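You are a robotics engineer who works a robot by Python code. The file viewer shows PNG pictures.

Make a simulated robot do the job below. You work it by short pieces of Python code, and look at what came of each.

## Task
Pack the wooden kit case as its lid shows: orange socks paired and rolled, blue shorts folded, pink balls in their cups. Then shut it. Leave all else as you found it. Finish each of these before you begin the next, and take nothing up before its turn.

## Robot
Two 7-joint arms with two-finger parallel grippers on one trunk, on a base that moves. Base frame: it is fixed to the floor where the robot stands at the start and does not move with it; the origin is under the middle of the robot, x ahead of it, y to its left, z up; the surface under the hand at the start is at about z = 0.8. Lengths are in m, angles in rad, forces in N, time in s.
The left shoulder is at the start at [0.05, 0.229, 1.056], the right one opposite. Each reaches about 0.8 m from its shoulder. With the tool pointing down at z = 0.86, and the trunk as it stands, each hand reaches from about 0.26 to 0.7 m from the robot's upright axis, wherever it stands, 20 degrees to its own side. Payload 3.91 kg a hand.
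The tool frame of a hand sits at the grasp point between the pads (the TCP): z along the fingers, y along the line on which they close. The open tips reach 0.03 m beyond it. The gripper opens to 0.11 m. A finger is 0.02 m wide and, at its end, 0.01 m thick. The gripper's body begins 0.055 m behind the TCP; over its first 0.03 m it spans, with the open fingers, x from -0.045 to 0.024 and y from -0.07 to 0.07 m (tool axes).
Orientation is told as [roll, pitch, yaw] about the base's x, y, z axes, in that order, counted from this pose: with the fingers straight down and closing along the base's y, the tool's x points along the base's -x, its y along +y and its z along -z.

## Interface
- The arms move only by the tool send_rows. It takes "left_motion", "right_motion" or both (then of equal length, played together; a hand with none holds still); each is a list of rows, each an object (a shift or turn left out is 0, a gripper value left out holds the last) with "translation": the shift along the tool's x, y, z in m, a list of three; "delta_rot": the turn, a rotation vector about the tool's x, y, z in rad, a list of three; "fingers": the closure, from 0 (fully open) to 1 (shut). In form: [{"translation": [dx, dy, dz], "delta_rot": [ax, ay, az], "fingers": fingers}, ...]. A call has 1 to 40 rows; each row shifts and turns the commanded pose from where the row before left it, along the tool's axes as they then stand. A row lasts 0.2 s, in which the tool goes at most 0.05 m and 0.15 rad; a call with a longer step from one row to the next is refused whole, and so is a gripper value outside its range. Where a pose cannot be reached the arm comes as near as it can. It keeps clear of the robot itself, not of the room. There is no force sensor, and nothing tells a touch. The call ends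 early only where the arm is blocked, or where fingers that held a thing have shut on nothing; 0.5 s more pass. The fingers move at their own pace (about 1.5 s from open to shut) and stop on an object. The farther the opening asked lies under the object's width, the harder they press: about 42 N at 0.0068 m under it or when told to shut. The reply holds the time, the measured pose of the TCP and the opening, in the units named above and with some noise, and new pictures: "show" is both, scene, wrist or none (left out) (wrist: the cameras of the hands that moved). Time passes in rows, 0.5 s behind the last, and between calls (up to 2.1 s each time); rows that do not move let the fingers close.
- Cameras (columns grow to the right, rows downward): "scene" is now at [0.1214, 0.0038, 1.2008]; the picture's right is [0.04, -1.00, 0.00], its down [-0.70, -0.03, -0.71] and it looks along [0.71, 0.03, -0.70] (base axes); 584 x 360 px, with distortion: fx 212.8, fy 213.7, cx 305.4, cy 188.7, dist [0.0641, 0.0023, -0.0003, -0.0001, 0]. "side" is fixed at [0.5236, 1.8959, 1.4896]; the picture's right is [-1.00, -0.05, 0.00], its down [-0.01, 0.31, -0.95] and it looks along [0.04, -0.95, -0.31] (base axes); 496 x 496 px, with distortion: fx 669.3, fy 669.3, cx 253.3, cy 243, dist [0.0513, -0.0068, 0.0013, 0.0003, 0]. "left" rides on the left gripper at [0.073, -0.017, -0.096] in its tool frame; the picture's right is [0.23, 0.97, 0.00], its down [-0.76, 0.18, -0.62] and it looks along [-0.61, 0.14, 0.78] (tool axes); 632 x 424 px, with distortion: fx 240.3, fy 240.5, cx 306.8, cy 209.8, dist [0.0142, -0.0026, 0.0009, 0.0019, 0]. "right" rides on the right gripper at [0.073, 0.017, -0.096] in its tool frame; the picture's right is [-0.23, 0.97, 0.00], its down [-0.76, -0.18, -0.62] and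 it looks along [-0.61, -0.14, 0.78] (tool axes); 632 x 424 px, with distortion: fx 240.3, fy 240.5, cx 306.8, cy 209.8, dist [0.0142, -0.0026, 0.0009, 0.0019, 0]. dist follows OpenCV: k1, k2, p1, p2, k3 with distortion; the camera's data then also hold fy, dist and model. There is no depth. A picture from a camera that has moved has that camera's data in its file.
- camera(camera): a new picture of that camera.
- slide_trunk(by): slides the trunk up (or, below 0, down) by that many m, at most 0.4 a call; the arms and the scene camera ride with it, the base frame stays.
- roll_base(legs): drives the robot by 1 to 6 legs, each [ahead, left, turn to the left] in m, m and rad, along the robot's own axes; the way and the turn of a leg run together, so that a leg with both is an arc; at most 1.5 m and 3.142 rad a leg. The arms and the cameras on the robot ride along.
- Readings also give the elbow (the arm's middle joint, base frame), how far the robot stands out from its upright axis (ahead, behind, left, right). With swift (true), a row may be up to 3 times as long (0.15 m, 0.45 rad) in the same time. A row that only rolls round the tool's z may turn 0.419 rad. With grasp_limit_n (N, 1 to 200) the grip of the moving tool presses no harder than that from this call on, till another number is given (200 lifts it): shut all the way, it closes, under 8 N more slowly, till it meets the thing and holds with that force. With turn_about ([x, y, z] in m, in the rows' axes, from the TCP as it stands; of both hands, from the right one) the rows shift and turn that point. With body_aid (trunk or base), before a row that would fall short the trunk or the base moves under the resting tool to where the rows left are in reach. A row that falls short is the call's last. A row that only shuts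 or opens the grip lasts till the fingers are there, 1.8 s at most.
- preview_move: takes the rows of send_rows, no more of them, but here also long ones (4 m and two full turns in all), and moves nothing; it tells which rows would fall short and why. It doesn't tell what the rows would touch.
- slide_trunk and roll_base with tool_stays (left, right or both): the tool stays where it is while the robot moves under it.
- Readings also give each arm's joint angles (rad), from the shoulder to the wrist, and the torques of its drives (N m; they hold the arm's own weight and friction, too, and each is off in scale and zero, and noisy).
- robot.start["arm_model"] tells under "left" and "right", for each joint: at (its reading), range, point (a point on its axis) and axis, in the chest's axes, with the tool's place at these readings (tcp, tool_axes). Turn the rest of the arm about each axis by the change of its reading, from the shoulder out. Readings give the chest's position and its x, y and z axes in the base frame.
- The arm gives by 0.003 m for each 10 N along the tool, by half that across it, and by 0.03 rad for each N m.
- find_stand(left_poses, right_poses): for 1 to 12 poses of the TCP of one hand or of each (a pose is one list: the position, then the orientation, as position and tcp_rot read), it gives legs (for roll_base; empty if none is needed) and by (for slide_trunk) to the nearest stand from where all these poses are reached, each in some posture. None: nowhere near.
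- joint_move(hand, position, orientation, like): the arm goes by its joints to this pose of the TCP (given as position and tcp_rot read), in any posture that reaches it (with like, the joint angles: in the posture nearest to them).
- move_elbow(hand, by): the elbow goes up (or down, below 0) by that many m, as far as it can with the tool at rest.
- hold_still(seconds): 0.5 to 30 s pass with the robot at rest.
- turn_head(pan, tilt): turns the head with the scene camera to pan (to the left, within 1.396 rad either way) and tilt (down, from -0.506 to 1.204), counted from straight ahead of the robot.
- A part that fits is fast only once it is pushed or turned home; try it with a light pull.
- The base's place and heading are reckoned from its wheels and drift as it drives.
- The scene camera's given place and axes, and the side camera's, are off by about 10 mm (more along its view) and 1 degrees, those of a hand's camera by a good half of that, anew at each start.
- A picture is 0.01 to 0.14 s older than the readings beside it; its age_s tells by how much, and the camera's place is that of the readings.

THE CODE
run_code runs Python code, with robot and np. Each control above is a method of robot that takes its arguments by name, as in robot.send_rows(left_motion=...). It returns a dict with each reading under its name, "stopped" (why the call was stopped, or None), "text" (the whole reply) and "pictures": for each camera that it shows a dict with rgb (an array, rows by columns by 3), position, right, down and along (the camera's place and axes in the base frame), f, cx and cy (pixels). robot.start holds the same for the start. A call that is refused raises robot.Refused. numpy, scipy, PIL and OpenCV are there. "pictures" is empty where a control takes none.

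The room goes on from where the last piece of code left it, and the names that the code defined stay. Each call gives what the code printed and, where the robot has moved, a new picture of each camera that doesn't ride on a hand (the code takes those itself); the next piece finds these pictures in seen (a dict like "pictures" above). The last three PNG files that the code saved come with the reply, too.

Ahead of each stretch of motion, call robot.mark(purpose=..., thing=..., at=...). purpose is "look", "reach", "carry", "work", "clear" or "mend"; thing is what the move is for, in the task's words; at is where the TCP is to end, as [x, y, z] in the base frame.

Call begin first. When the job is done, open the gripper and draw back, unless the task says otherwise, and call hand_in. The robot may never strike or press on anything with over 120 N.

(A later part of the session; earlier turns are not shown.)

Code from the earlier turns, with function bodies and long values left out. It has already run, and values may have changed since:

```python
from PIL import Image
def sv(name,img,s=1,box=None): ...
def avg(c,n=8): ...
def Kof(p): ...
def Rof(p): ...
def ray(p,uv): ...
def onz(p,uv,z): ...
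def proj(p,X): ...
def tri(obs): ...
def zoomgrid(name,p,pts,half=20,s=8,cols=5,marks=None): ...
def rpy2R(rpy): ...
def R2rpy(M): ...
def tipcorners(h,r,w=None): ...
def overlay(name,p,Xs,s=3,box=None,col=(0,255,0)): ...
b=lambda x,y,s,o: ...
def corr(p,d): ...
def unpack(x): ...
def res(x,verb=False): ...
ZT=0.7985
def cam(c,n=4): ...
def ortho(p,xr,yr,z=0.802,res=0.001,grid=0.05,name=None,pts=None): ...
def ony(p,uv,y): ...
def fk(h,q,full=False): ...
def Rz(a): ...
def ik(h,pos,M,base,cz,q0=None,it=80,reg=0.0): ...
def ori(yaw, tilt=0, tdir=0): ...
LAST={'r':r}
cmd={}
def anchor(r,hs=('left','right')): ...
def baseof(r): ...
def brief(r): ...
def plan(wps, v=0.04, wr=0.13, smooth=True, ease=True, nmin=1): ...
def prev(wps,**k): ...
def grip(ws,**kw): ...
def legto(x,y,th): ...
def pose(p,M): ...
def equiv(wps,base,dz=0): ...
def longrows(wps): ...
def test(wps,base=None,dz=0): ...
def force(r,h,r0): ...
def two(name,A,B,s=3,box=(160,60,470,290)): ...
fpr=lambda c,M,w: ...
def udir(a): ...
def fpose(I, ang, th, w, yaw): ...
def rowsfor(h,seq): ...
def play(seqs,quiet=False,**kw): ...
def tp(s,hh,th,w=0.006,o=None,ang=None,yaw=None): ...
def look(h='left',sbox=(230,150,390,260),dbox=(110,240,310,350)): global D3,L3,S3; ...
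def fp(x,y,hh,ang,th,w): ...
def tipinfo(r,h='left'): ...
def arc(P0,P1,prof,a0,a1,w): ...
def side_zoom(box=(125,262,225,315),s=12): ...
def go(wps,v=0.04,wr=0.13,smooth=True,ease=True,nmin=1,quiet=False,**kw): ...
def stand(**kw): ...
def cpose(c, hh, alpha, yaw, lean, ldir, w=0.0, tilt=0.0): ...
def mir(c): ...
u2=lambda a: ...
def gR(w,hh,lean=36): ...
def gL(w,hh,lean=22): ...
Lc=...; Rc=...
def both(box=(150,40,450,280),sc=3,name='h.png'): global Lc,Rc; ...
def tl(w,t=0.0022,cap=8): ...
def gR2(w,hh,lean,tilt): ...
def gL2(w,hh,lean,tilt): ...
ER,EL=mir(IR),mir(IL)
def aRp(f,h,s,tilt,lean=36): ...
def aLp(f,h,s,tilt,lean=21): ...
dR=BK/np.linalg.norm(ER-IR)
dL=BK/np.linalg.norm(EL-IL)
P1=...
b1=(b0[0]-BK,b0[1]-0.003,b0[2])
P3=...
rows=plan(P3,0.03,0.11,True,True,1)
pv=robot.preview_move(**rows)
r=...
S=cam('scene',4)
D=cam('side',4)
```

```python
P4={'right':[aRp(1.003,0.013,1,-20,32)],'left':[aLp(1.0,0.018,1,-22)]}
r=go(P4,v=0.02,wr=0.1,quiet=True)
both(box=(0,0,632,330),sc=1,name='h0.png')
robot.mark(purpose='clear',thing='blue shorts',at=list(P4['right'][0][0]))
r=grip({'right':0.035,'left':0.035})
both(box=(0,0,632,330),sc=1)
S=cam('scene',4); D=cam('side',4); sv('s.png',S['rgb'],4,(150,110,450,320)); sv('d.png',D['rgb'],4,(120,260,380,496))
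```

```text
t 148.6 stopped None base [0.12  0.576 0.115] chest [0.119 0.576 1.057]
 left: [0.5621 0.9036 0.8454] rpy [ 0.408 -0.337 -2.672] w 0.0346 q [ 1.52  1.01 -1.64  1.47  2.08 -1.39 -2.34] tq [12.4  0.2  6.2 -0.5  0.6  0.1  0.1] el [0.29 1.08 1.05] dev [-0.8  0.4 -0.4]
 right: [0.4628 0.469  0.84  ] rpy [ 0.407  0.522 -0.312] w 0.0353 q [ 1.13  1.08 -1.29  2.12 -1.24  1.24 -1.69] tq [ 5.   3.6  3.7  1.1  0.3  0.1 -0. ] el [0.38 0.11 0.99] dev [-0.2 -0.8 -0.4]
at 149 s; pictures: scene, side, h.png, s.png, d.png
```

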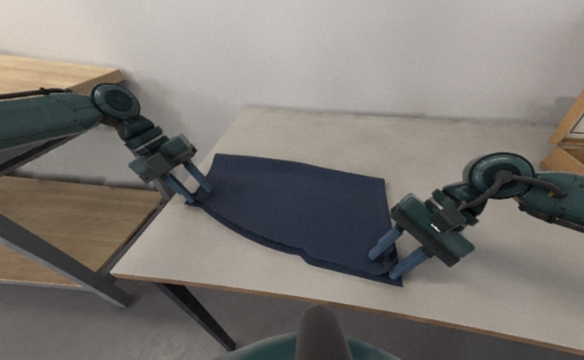

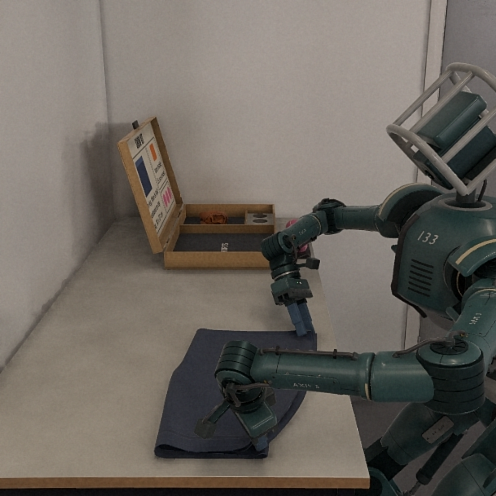

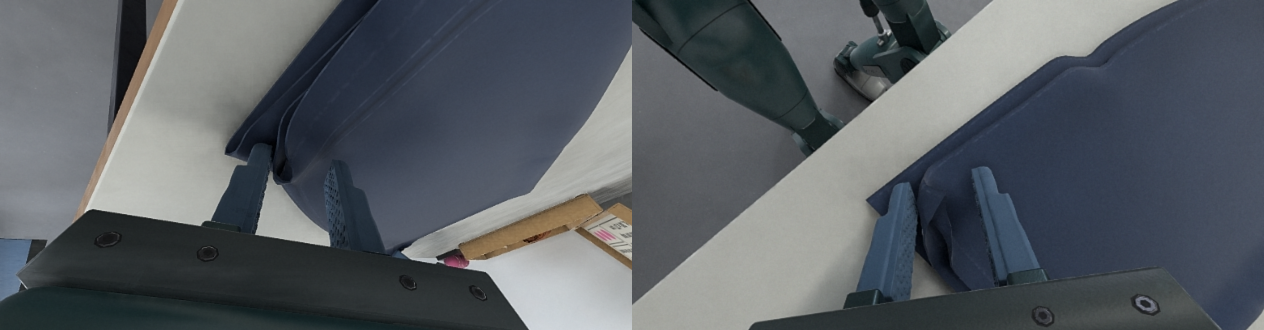

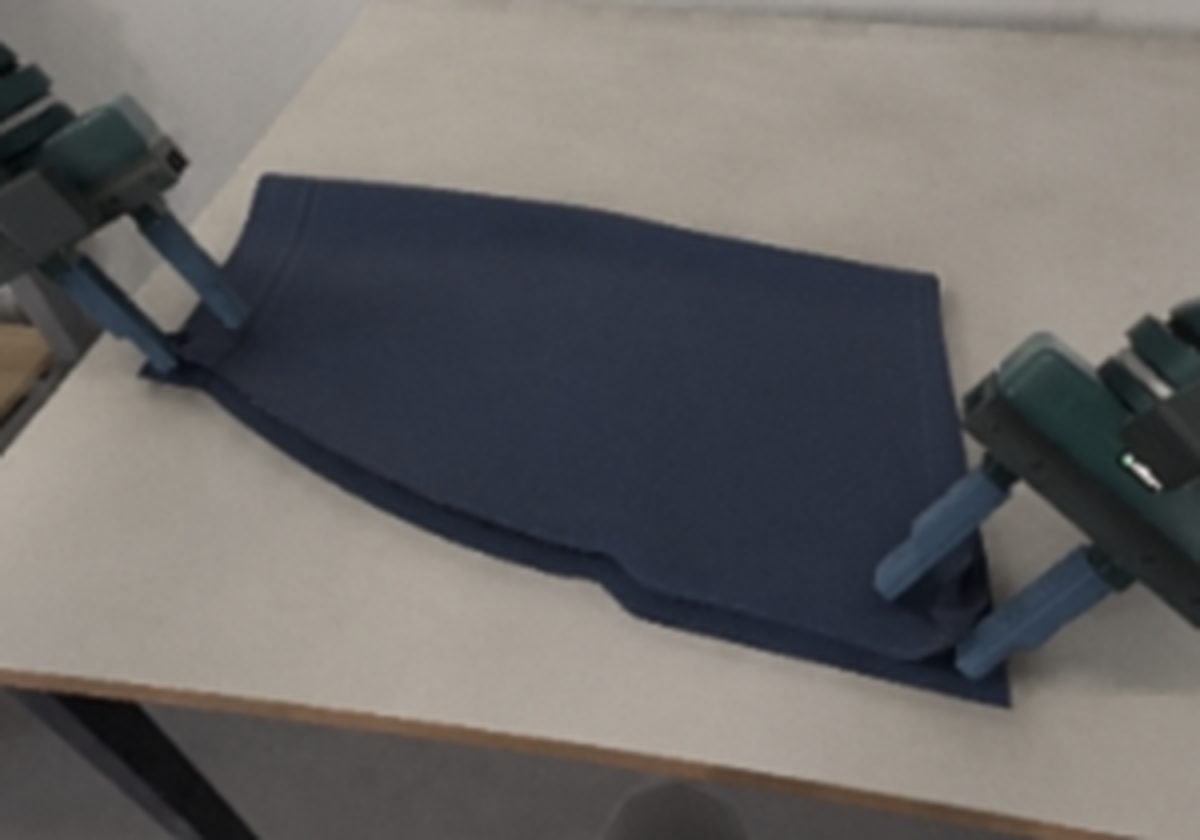

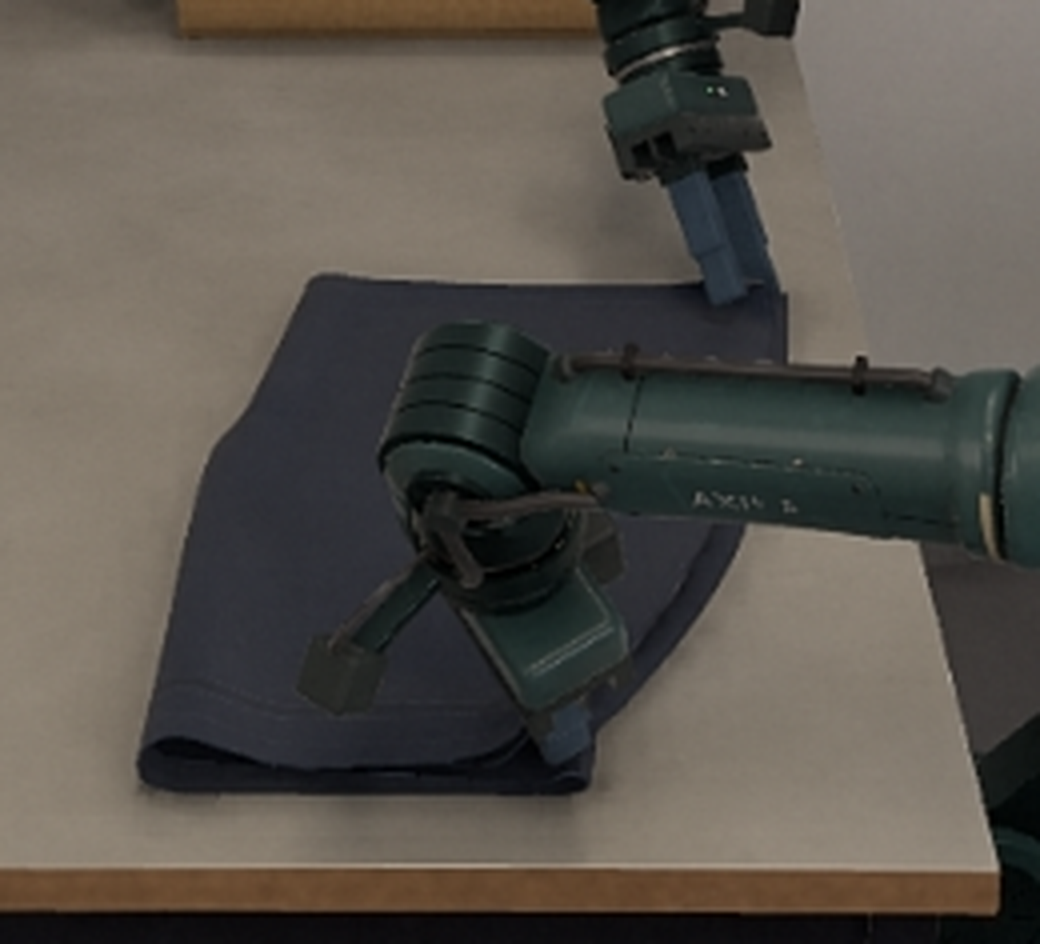

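```python
both(box=(190,100,410,320),sc=4)
a=ortho(Rc,(0.41,0.53),(0.42,0.54),z=ZT+0.006,res=0.0002,grid=0.01,pts=[ER],name='o2.png')
for h in('left','right'): tipinfo(LAST['r'],h)
```

```text
tips y-,y+ (inner corners) [0.5502 0.902  0.0144] [0.5686 0.8757 0.0274]
tips y-,y+ (inner corners) [0.4451 0.4702 0.0116] [0.4617 0.4989 0.0237]
at 149 s; pictures: h.png, o2.png
```

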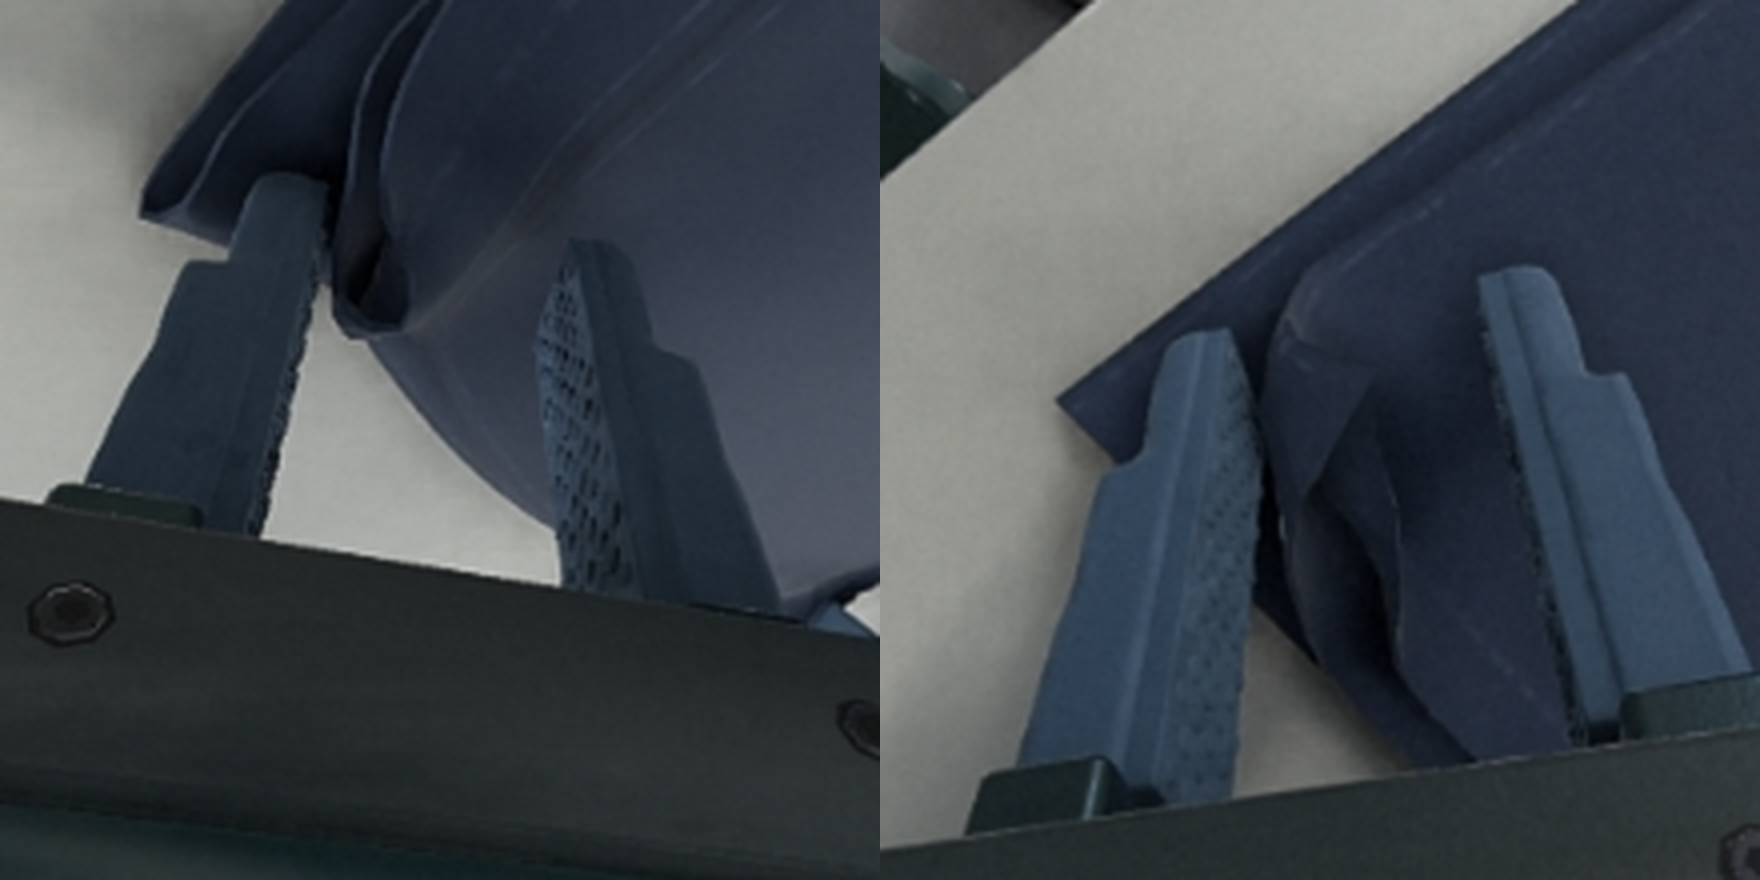

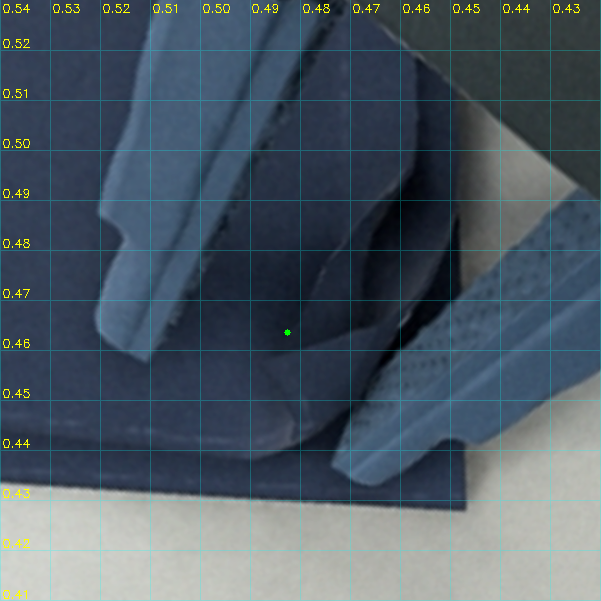

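```python
def sRp(d,h,tilt,lean=30): return cpose(ER-u2(60)*d,h,60,-30,lean,150,tilt=tilt)
def sLp(d,h,tilt,lean=20): return cpose(EL-u2(-55)*d,h,-55,-145,lean,-255+360-250,tilt=tilt) if False else cpose(EL-u2(-55)*d,h,-55,-145,lean,-145,tilt=tilt)
W={'right':[sRp(-0.002,0.0135,-3),sRp(0.015,0.0125,8),sRp(0.06,0.0125,10),sRp(0.075,0.06,8,24)],
   'left':[sLp(0.0,0.021,-3),sLp(0.015,0.020,8),sLp(0.06,0.020,10),sLp(0.075,0.07,8,15)]}
rows=plan(W,0.015,0.1,True,True,1); pv=robot.preview_move(**rows); print(len(rows['left_motion']),pv['text'])
if 'every row' in pv['text']:
    robot.mark(purpose='work',thing='blue shorts',at=list(W['right'][-1][0]))
    r=go(W,v=0.015,wr=0.1)
both(box=(190,60,450,320),sc=3)
S=cam('scene',4); D=cam('side',4); sv('s.png',S['rgb'],4,(150,110,450,320)); sv('d.png',D['rgb'],4,(120,260,380,496))
```

```text
14 every row is in reach
t 151.9 stopped None base [0.12  0.576 0.115] chest [0.119 0.576 1.057]
 left: [0.526  0.95   0.8996] rpy [-0.145 -0.262 -2.492] w 0.0346 q [ 1.78  0.96 -1.8   1.55  1.86 -1.77 -2.04] tq [12.2 -1.8  5.8 -1.2  0.2 -0.2  0. ] el [0.3  1.07 1.09] dev [-0.4  0.6 -0.2]
 right: [0.4305 0.4197 0.8894] rpy [-0.15   0.417 -0.587] w 0.0355 q [ 1.39  1.02 -1.35  2.18 -1.16  1.7  -1.27] tq [ 4.5  2.   3.7 -0.1  0.4  0.3 -0. ] el [0.4  0.12 1.03] dev [-0.4 -0.3 -0.3]
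at 152 s; pictures: scene, side, h.png, s.png, d.png
```

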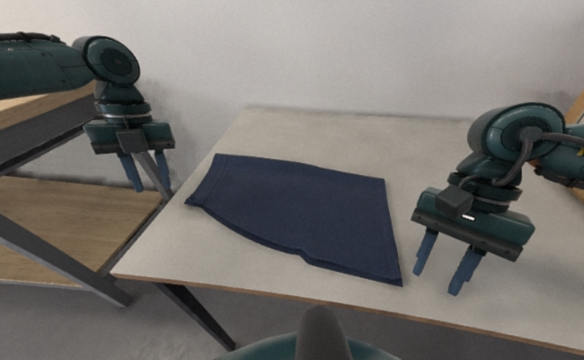

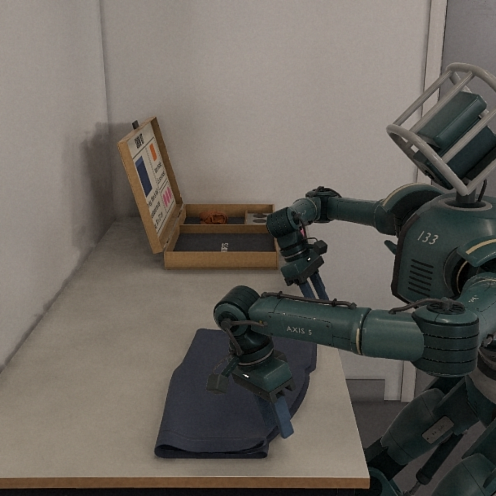

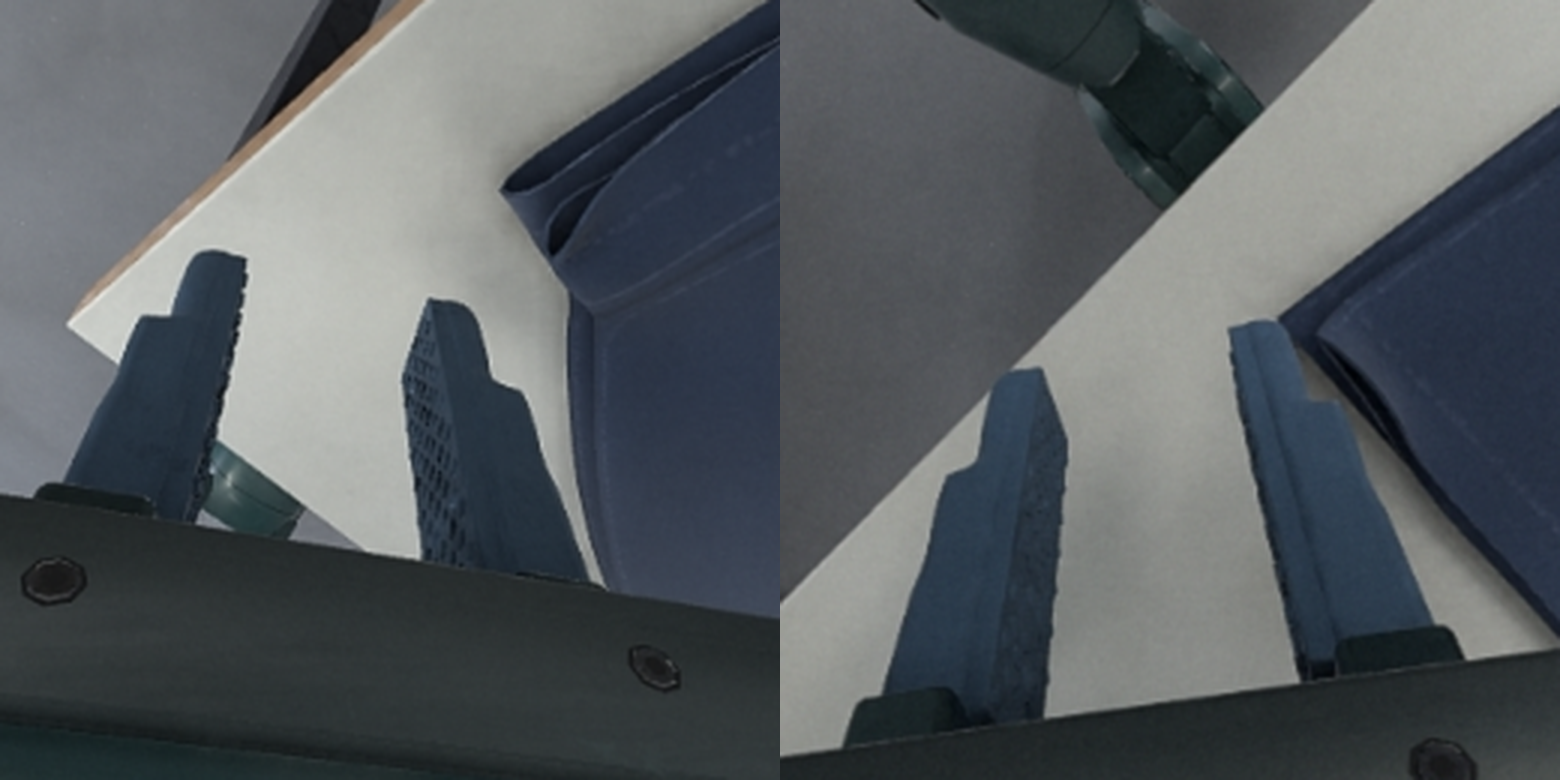

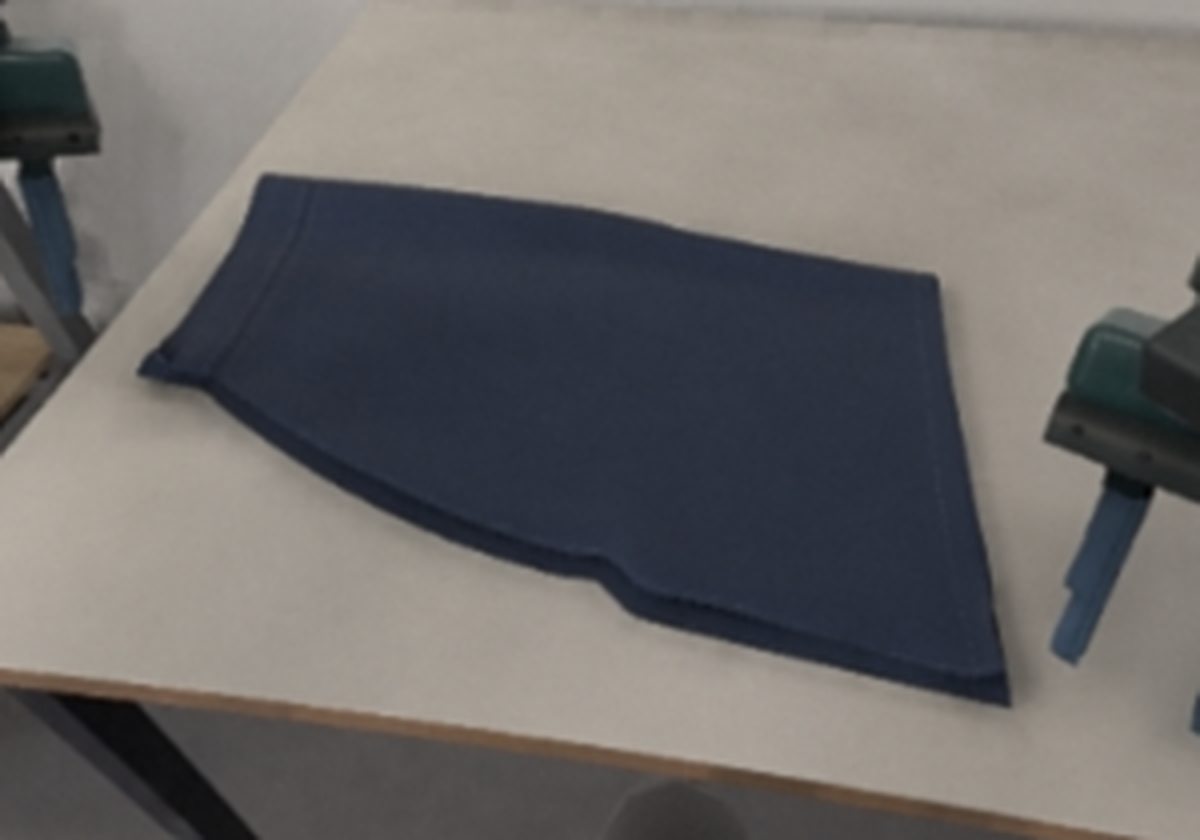

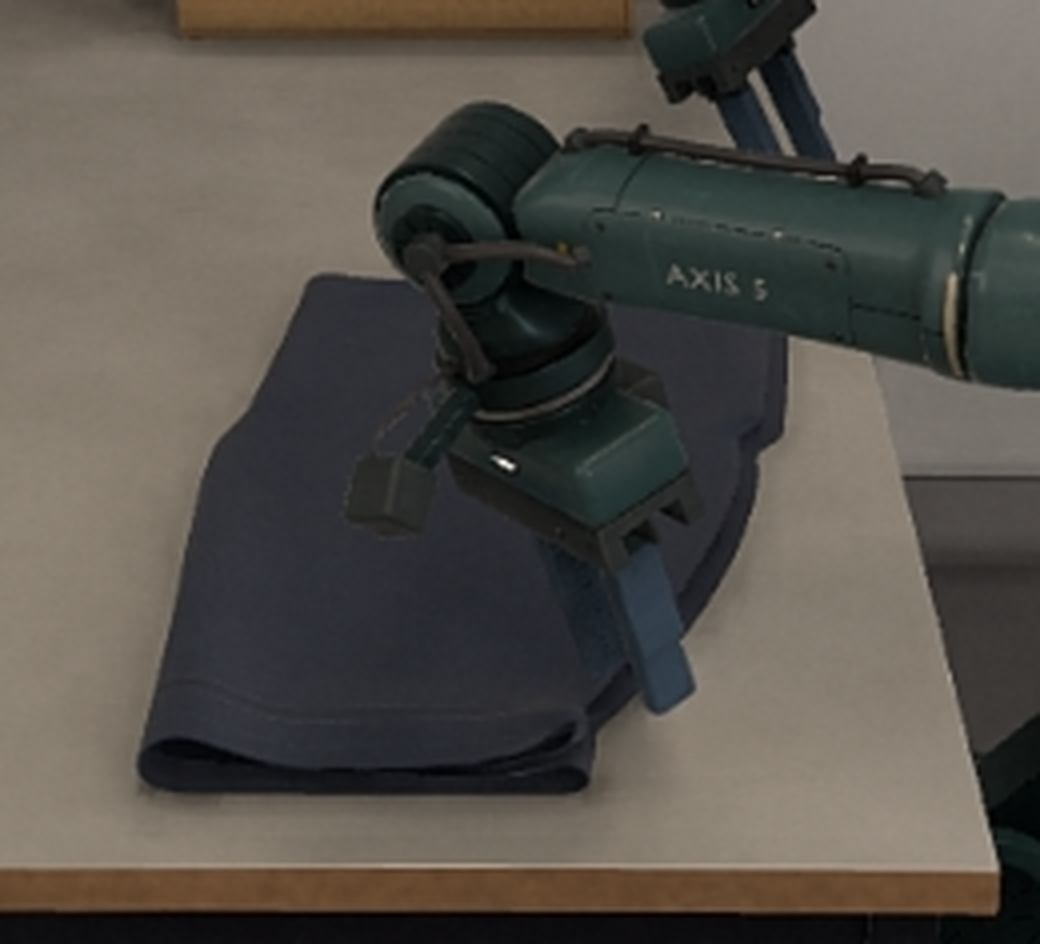

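```python
S=cam('scene',8); D=cam('side',8)
a=ortho(S,(0.40,0.78),(0.42,0.97),z=ZT+0.004,res=0.0005,grid=0.02,name='o.png')
a=ortho(D,(0.40,0.78),(0.42,0.97),z=ZT+0.006,res=0.0005,grid=0.02,name='o2.png')
for nm,us,ud in [('waist far',(264,176),(150,740)),('hem inner',(937,276),(315,276)),('crotch',(610,210),(215,450))]:
    print(nm,tri([(S,b(*us,4,(150,110))),(D,b(*ud,4,(120,260)))]))
```

```text
waist far (array([0.7189, 0.93  , 0.8216]), [array([ 0.1, -0.2]), array([0.3, 0.2])])
hem inner (array([0.7054, 0.4494, 0.8093]), [array([-0. ,  0.1]), array([-0. , -0.1])])
crotch (array([0.7299, 0.6768, 0.8177]), [array([ 0.1, -0.2]), array([0.2, 0.2])])
at 152 s; pictures: o.png, o2.png
```

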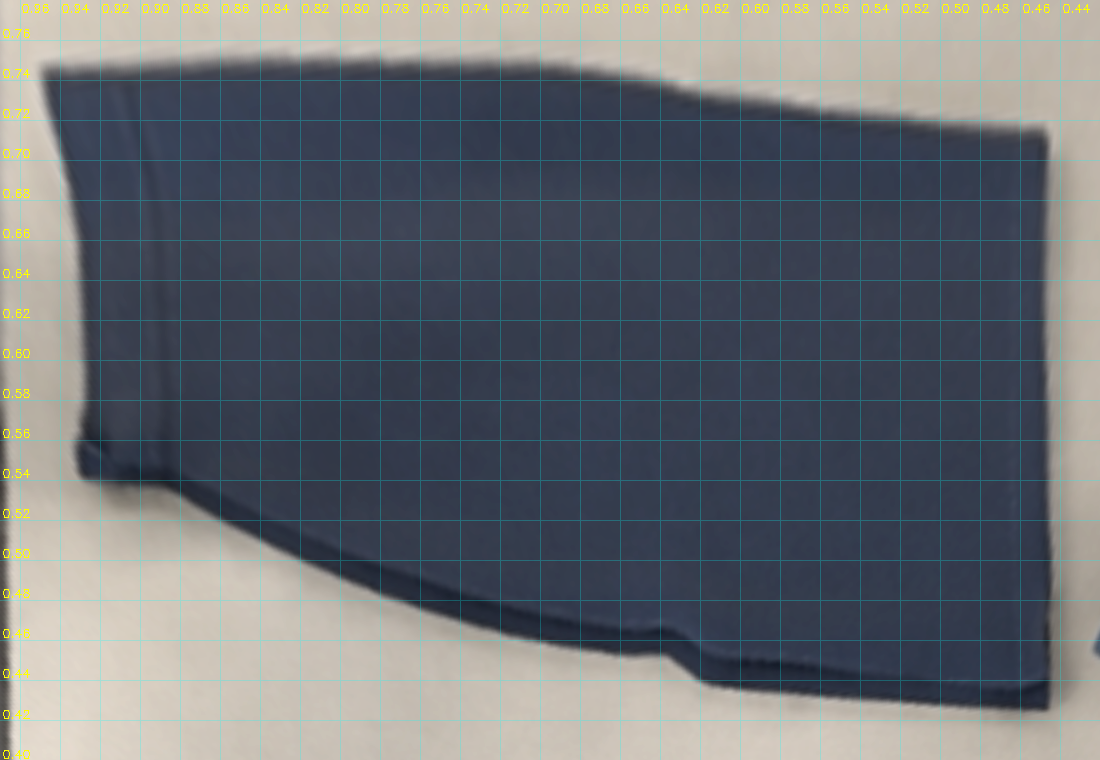

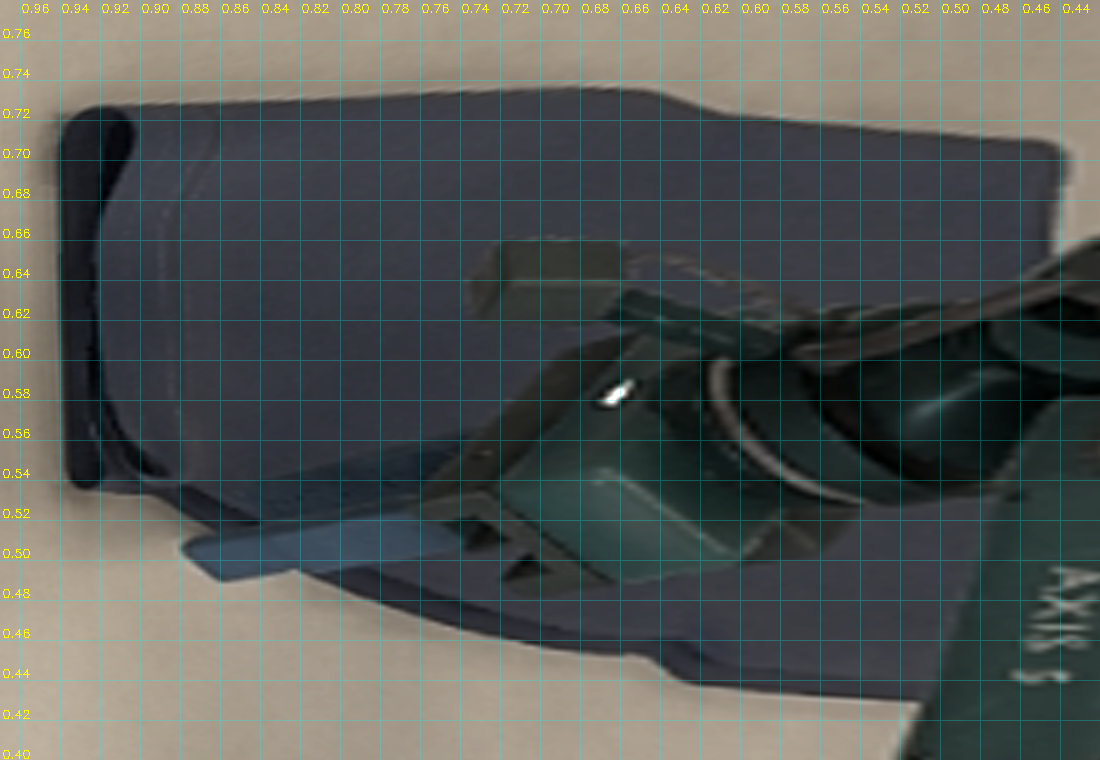

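```python
NP=np.array([0.484,0.694]); FP=np.array([0.711,0.688]); dl=np.degrees(np.arctan2(*(FP-NP)[::-1])); print(dl)
leF=11
def pN(h): return cpose(NP,h,90,dl,0,0)
def pF(h): return cpose(FP,h,90,dl,leF,dl)
W={'right':[((0.58,0.50,0.90),ori(-15,8,60),0.08),(*pF(0.045),0.08)],'left':[((0.50,0.83,0.895),ori(-75,4,-145),0.08),(*pN(0.035),0.08)]}
rows=plan(W,0.04,0.14,True,True,1); pv=robot.preview_move(**rows); print(len(rows['left_motion']),pv['text'])
bb=baseof(LAST['r'])
for h,p in(('right',pF(0)),('left',pN(0))):
    q,e,el=ik(h,*p,bb,1.057,LAST['r'][h+'_joint angles']); print(h,q.round(2),round(e,4),el.round(3))
test({'right':[pF(0.045),pF(0),pF(0.12)],'left':[pN(0.035),pN(0),pN(0.12)]})
```

```text
-1.5140733606351136
20 every row is in reach
right [ 1.48 -0.16 -1.53  0.67 -1.83  1.43 -2.16] 0.0 [0.487 0.458 1.03 ]
left [ 1.81  0.47 -1.97  2.    1.66 -1.23  1.32] 0.0002 [0.403 0.966 1.118]
None 0 every row is in reach
at 152 s; pictures: scene, side
```

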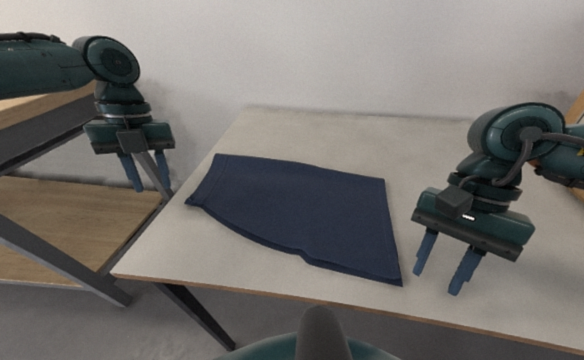

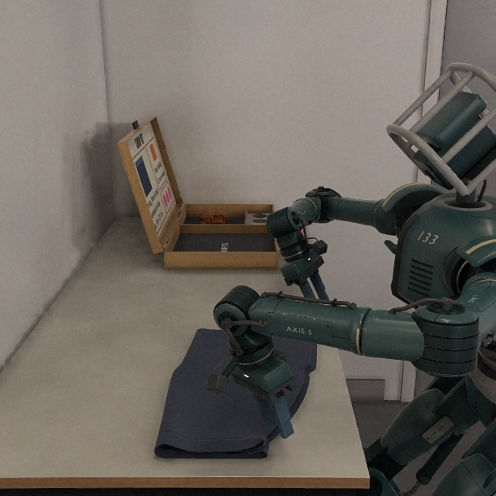

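```python
robot.mark(purpose='reach',thing='blue shorts',at=list(pN(0)[0]))
r=go(W,v=0.04,wr=0.14)
both(box=(60,0,560,300),sc=2)
a=ortho(Lc,(0.43,0.56),(0.62,0.77),z=ZT+0.003,res=0.00025,grid=0.01,pts=[NP+[0,.04],NP-[0,.04]])
b_=ortho(Rc,(0.63,0.76),(0.62,0.77),z=ZT+0.012,res=0.00025,grid=0.01,pts=[FP+[0,.04],FP-[0,.04]])
Image.fromarray(np.hstack([a[:520,:600],b_[:520,:600]])).save('o.png')
```

```text
t 156.9 stopped None base [0.12  0.576 0.115] chest [0.119 0.576 1.057]
 left: [0.4831 0.6939 0.8633] rpy [ 0.    -0.002 -0.026] w 0.0804 q [ 1.89  0.49 -1.93  2.01  1.74 -1.27  1.3 ] tq [12.5  0.   6.3 -1.4  0.1  0.  -0. ] el [0.4  0.97 1.14] dev [-0.9 -0.1 -0.2]
 right: [0.715  0.6875 0.8749] rpy [ 0.002 -0.194 -0.026] w 0.0797 q [ 1.55 -0.15 -1.5   0.69 -1.8   1.49 -2.15] tq [10.   0.2  2.8 -0.4 -0.1  0.1 -0.1] el [0.49 0.46 1.05] dev [-0.1 -0.4  0. ]
at 157 s; pictures: scene, side, h.png, o.png
```

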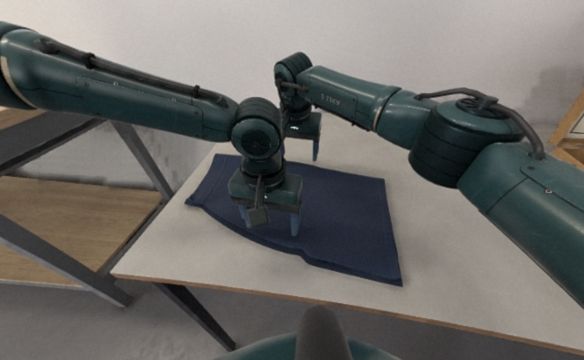

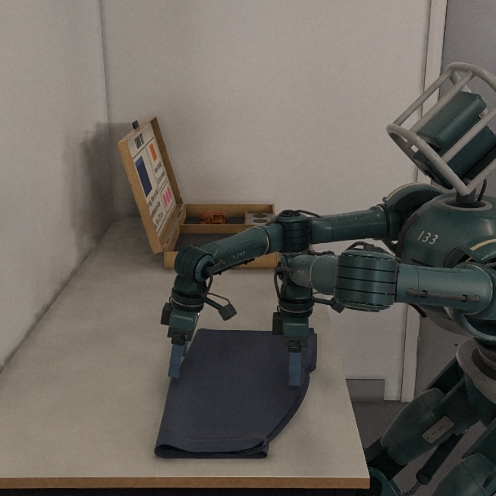

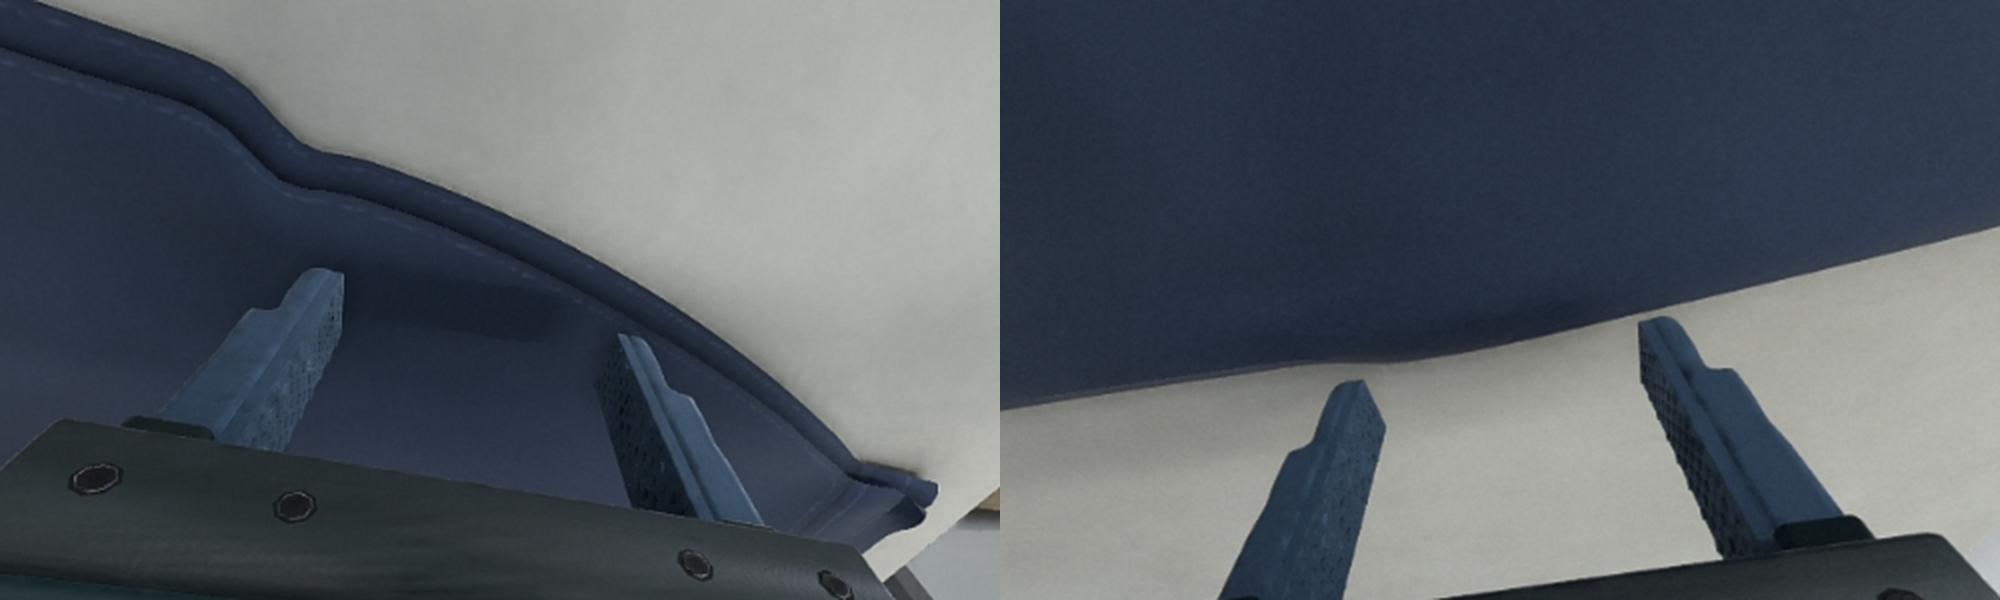

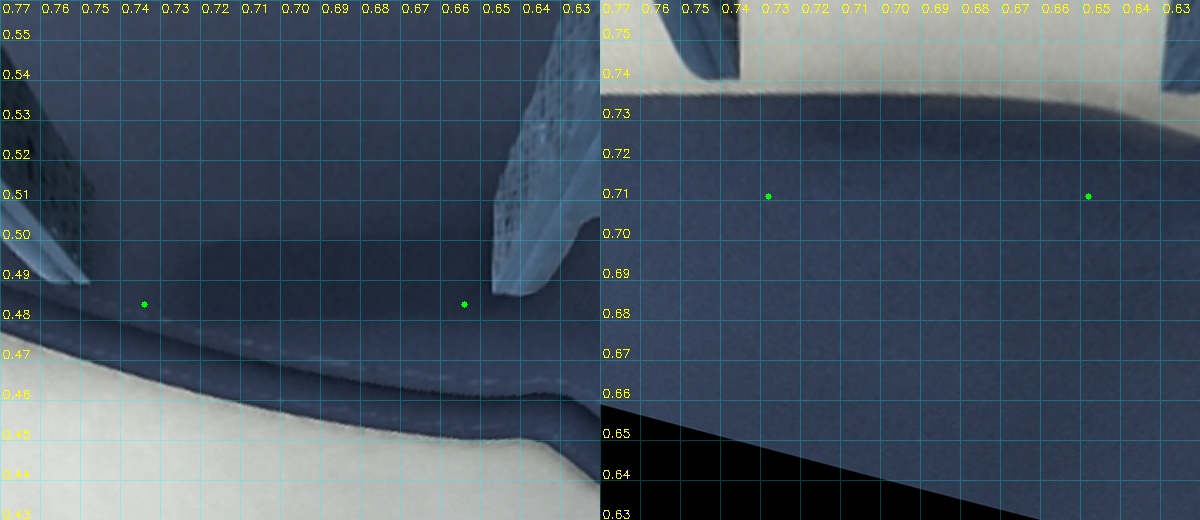

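```python
NP=np.array([0.488,0.694]); FP=np.array([0.708,0.688])
r0=LAST['r']
r=go({'right':[(*pF(-0.001),0.08)],'left':[(*pN(-0.0015),0.08)]},v=0.015)
for h in('left','right'): print(h,force(r,h,r0).round(1)); tipinfo(r,h); print(np.round(np.array(r[h+'_joint torques'])-r0[h+'_joint torques'],2))
both(box=(110,20,510,280),sc=2)
D=cam('side',4); sv('d.png',D['rgb'],5,(130,300,350,470))
```

```text
t 158.4 stopped None base [0.12  0.576 0.115] chest [0.117 0.575 1.058]
 left: [0.4862 0.6935 0.833 ] rpy [-0.005 -0.006 -0.028] w 0.0802 q [ 1.82  0.48 -1.96  1.99  1.67 -1.23  1.31] tq [ 7.8 -0.4  3.2 -1.4 -0.3  0.5  0. ] el [0.4  0.97 1.12] dev [-1.8 -0.5  6. ]
 right: [0.7124 0.6882 0.8373] rpy [-0.004 -0.204 -0.024] w 0.0797 q [ 1.49 -0.15 -1.54  0.7  -1.83  1.43 -2.14] tq [ 3.9 -0.2  0.8  0.   0.4  0.2  0. ] el [0.49 0.46 1.03] dev [0.3 0.3 8.4]
left [-2.   1.8 14.6]
tips y-,y+ (inner corners) [0.4853 0.6533 0.0047] [0.4875 0.7334 0.0043]
[-4.75 -0.41 -3.14  0.01 -0.39  0.49  0.03]
right [ 0.9 -0.8 10.8]
tips y-,y+ (inner corners) [0.7175 0.6481 0.0096] [0.7195 0.7278 0.0093]
[-6.1  -0.43 -2.02  0.4   0.48  0.09  0.08]
at 158 s; pictures: scene, side, h.png, d.png
```

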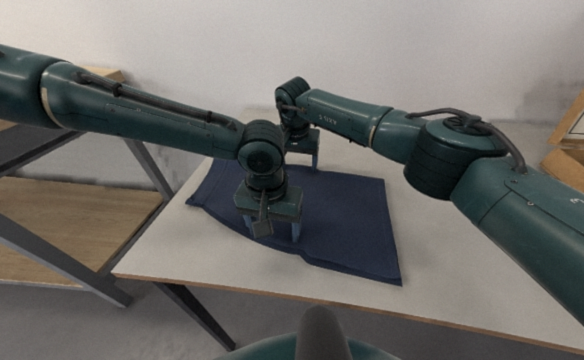

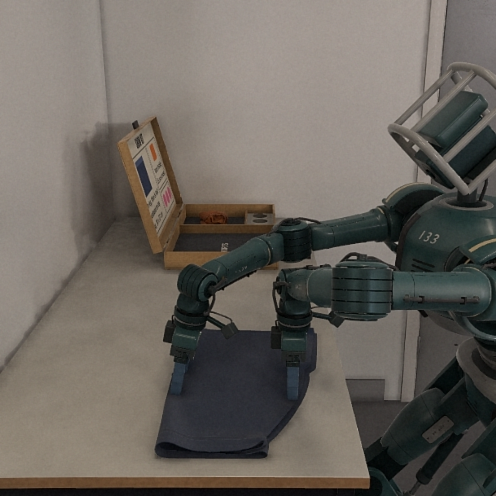

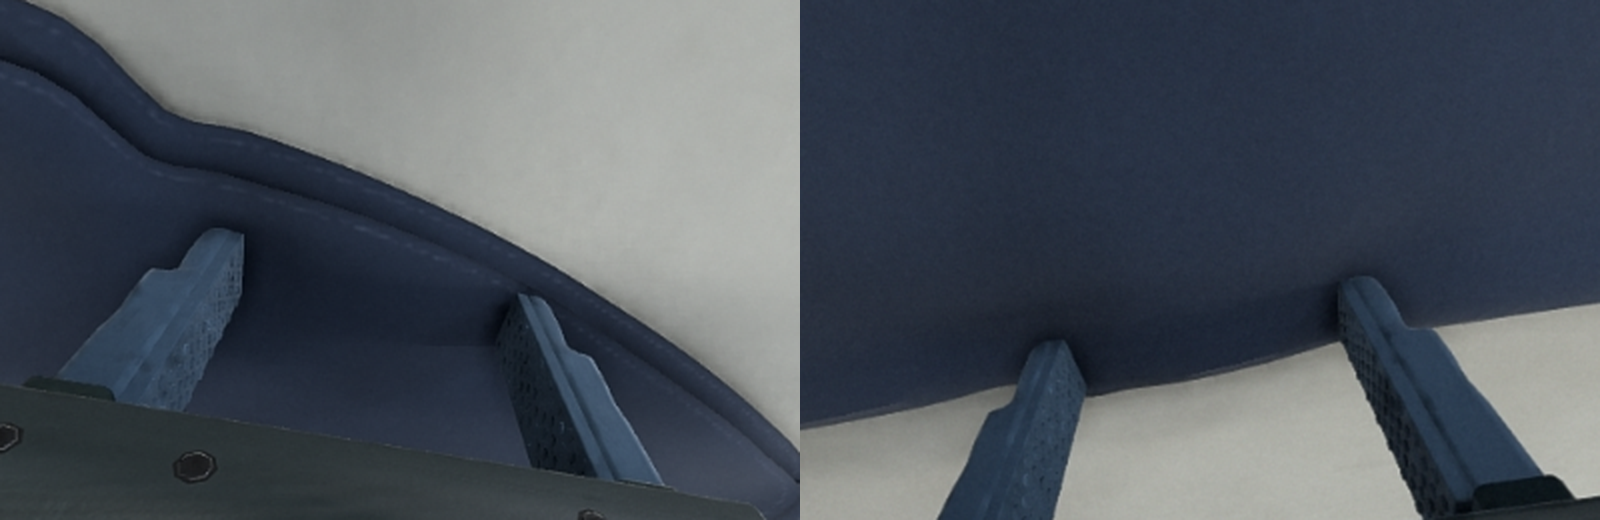

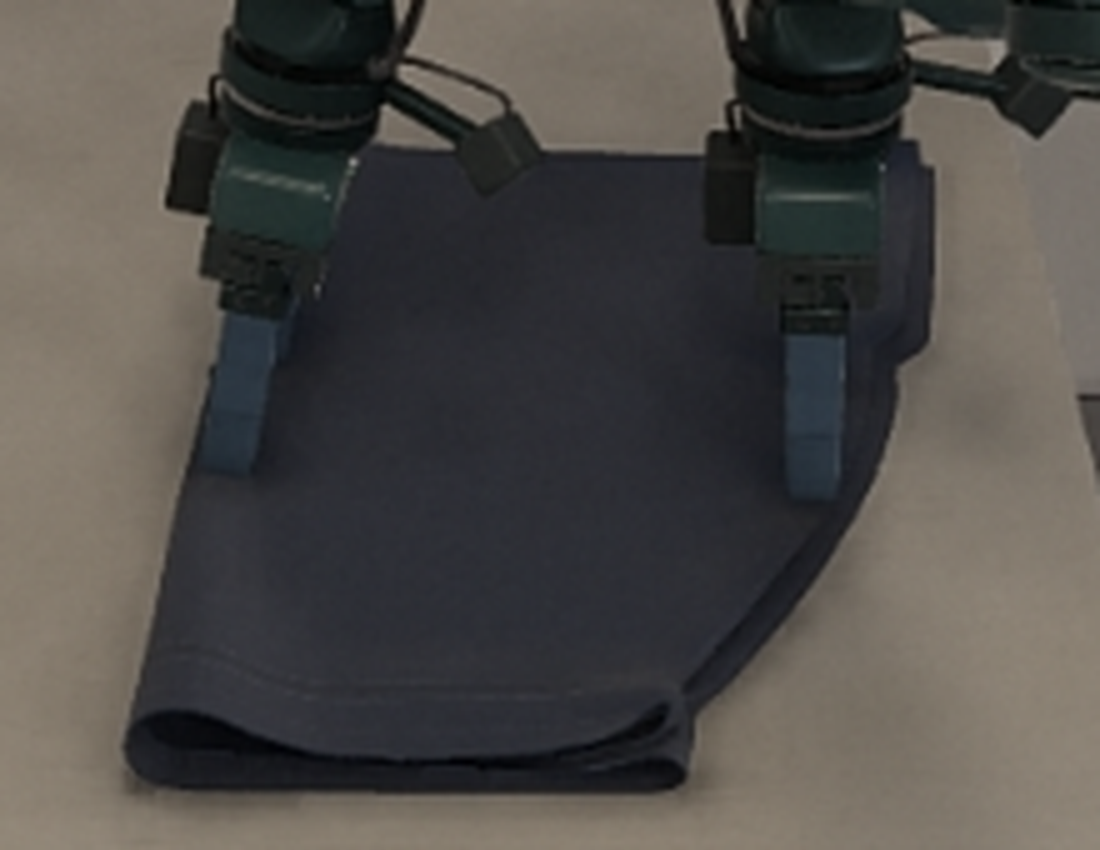

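```python
robot.mark(purpose='work',thing='blue shorts',at=list(pN(0)[0]))
r=grip({'right':0.058,'left':0.058})
both(box=(110,20,510,280),sc=2)
S=cam('scene',4); D=cam('side',4); sv('s.png',S['rgb'],4,(150,110,450,320)); sv('d.png',D['rgb'],5,(130,300,350,470))
```

```text
t 159.4 stopped None base [0.12  0.576 0.115] chest [0.117 0.575 1.057]
 left: [0.4875 0.693  0.8331] rpy [-0.005 -0.003 -0.026] w 0.0583 q [ 1.82  0.47 -1.96  1.98  1.67 -1.23  1.31] tq [ 8.  -0.2  2.5 -1.   0.1 -0.2 -0. ] el [0.4  0.97 1.12] dev [-0.5 -1.   6.1]
 right: [0.712  0.6873 0.8371] rpy [-0.002 -0.201 -0.026] w 0.0574 q [ 1.49 -0.15 -1.54  0.7  -1.83  1.43 -2.14] tq [ 3.8 -0.6  1.   0.1  0.4 -0.   0. ] el [0.49 0.45 1.03] dev [-0.1 -0.6  8.2]
at 159 s; pictures: scene, side, h.png, s.png, d.png
```

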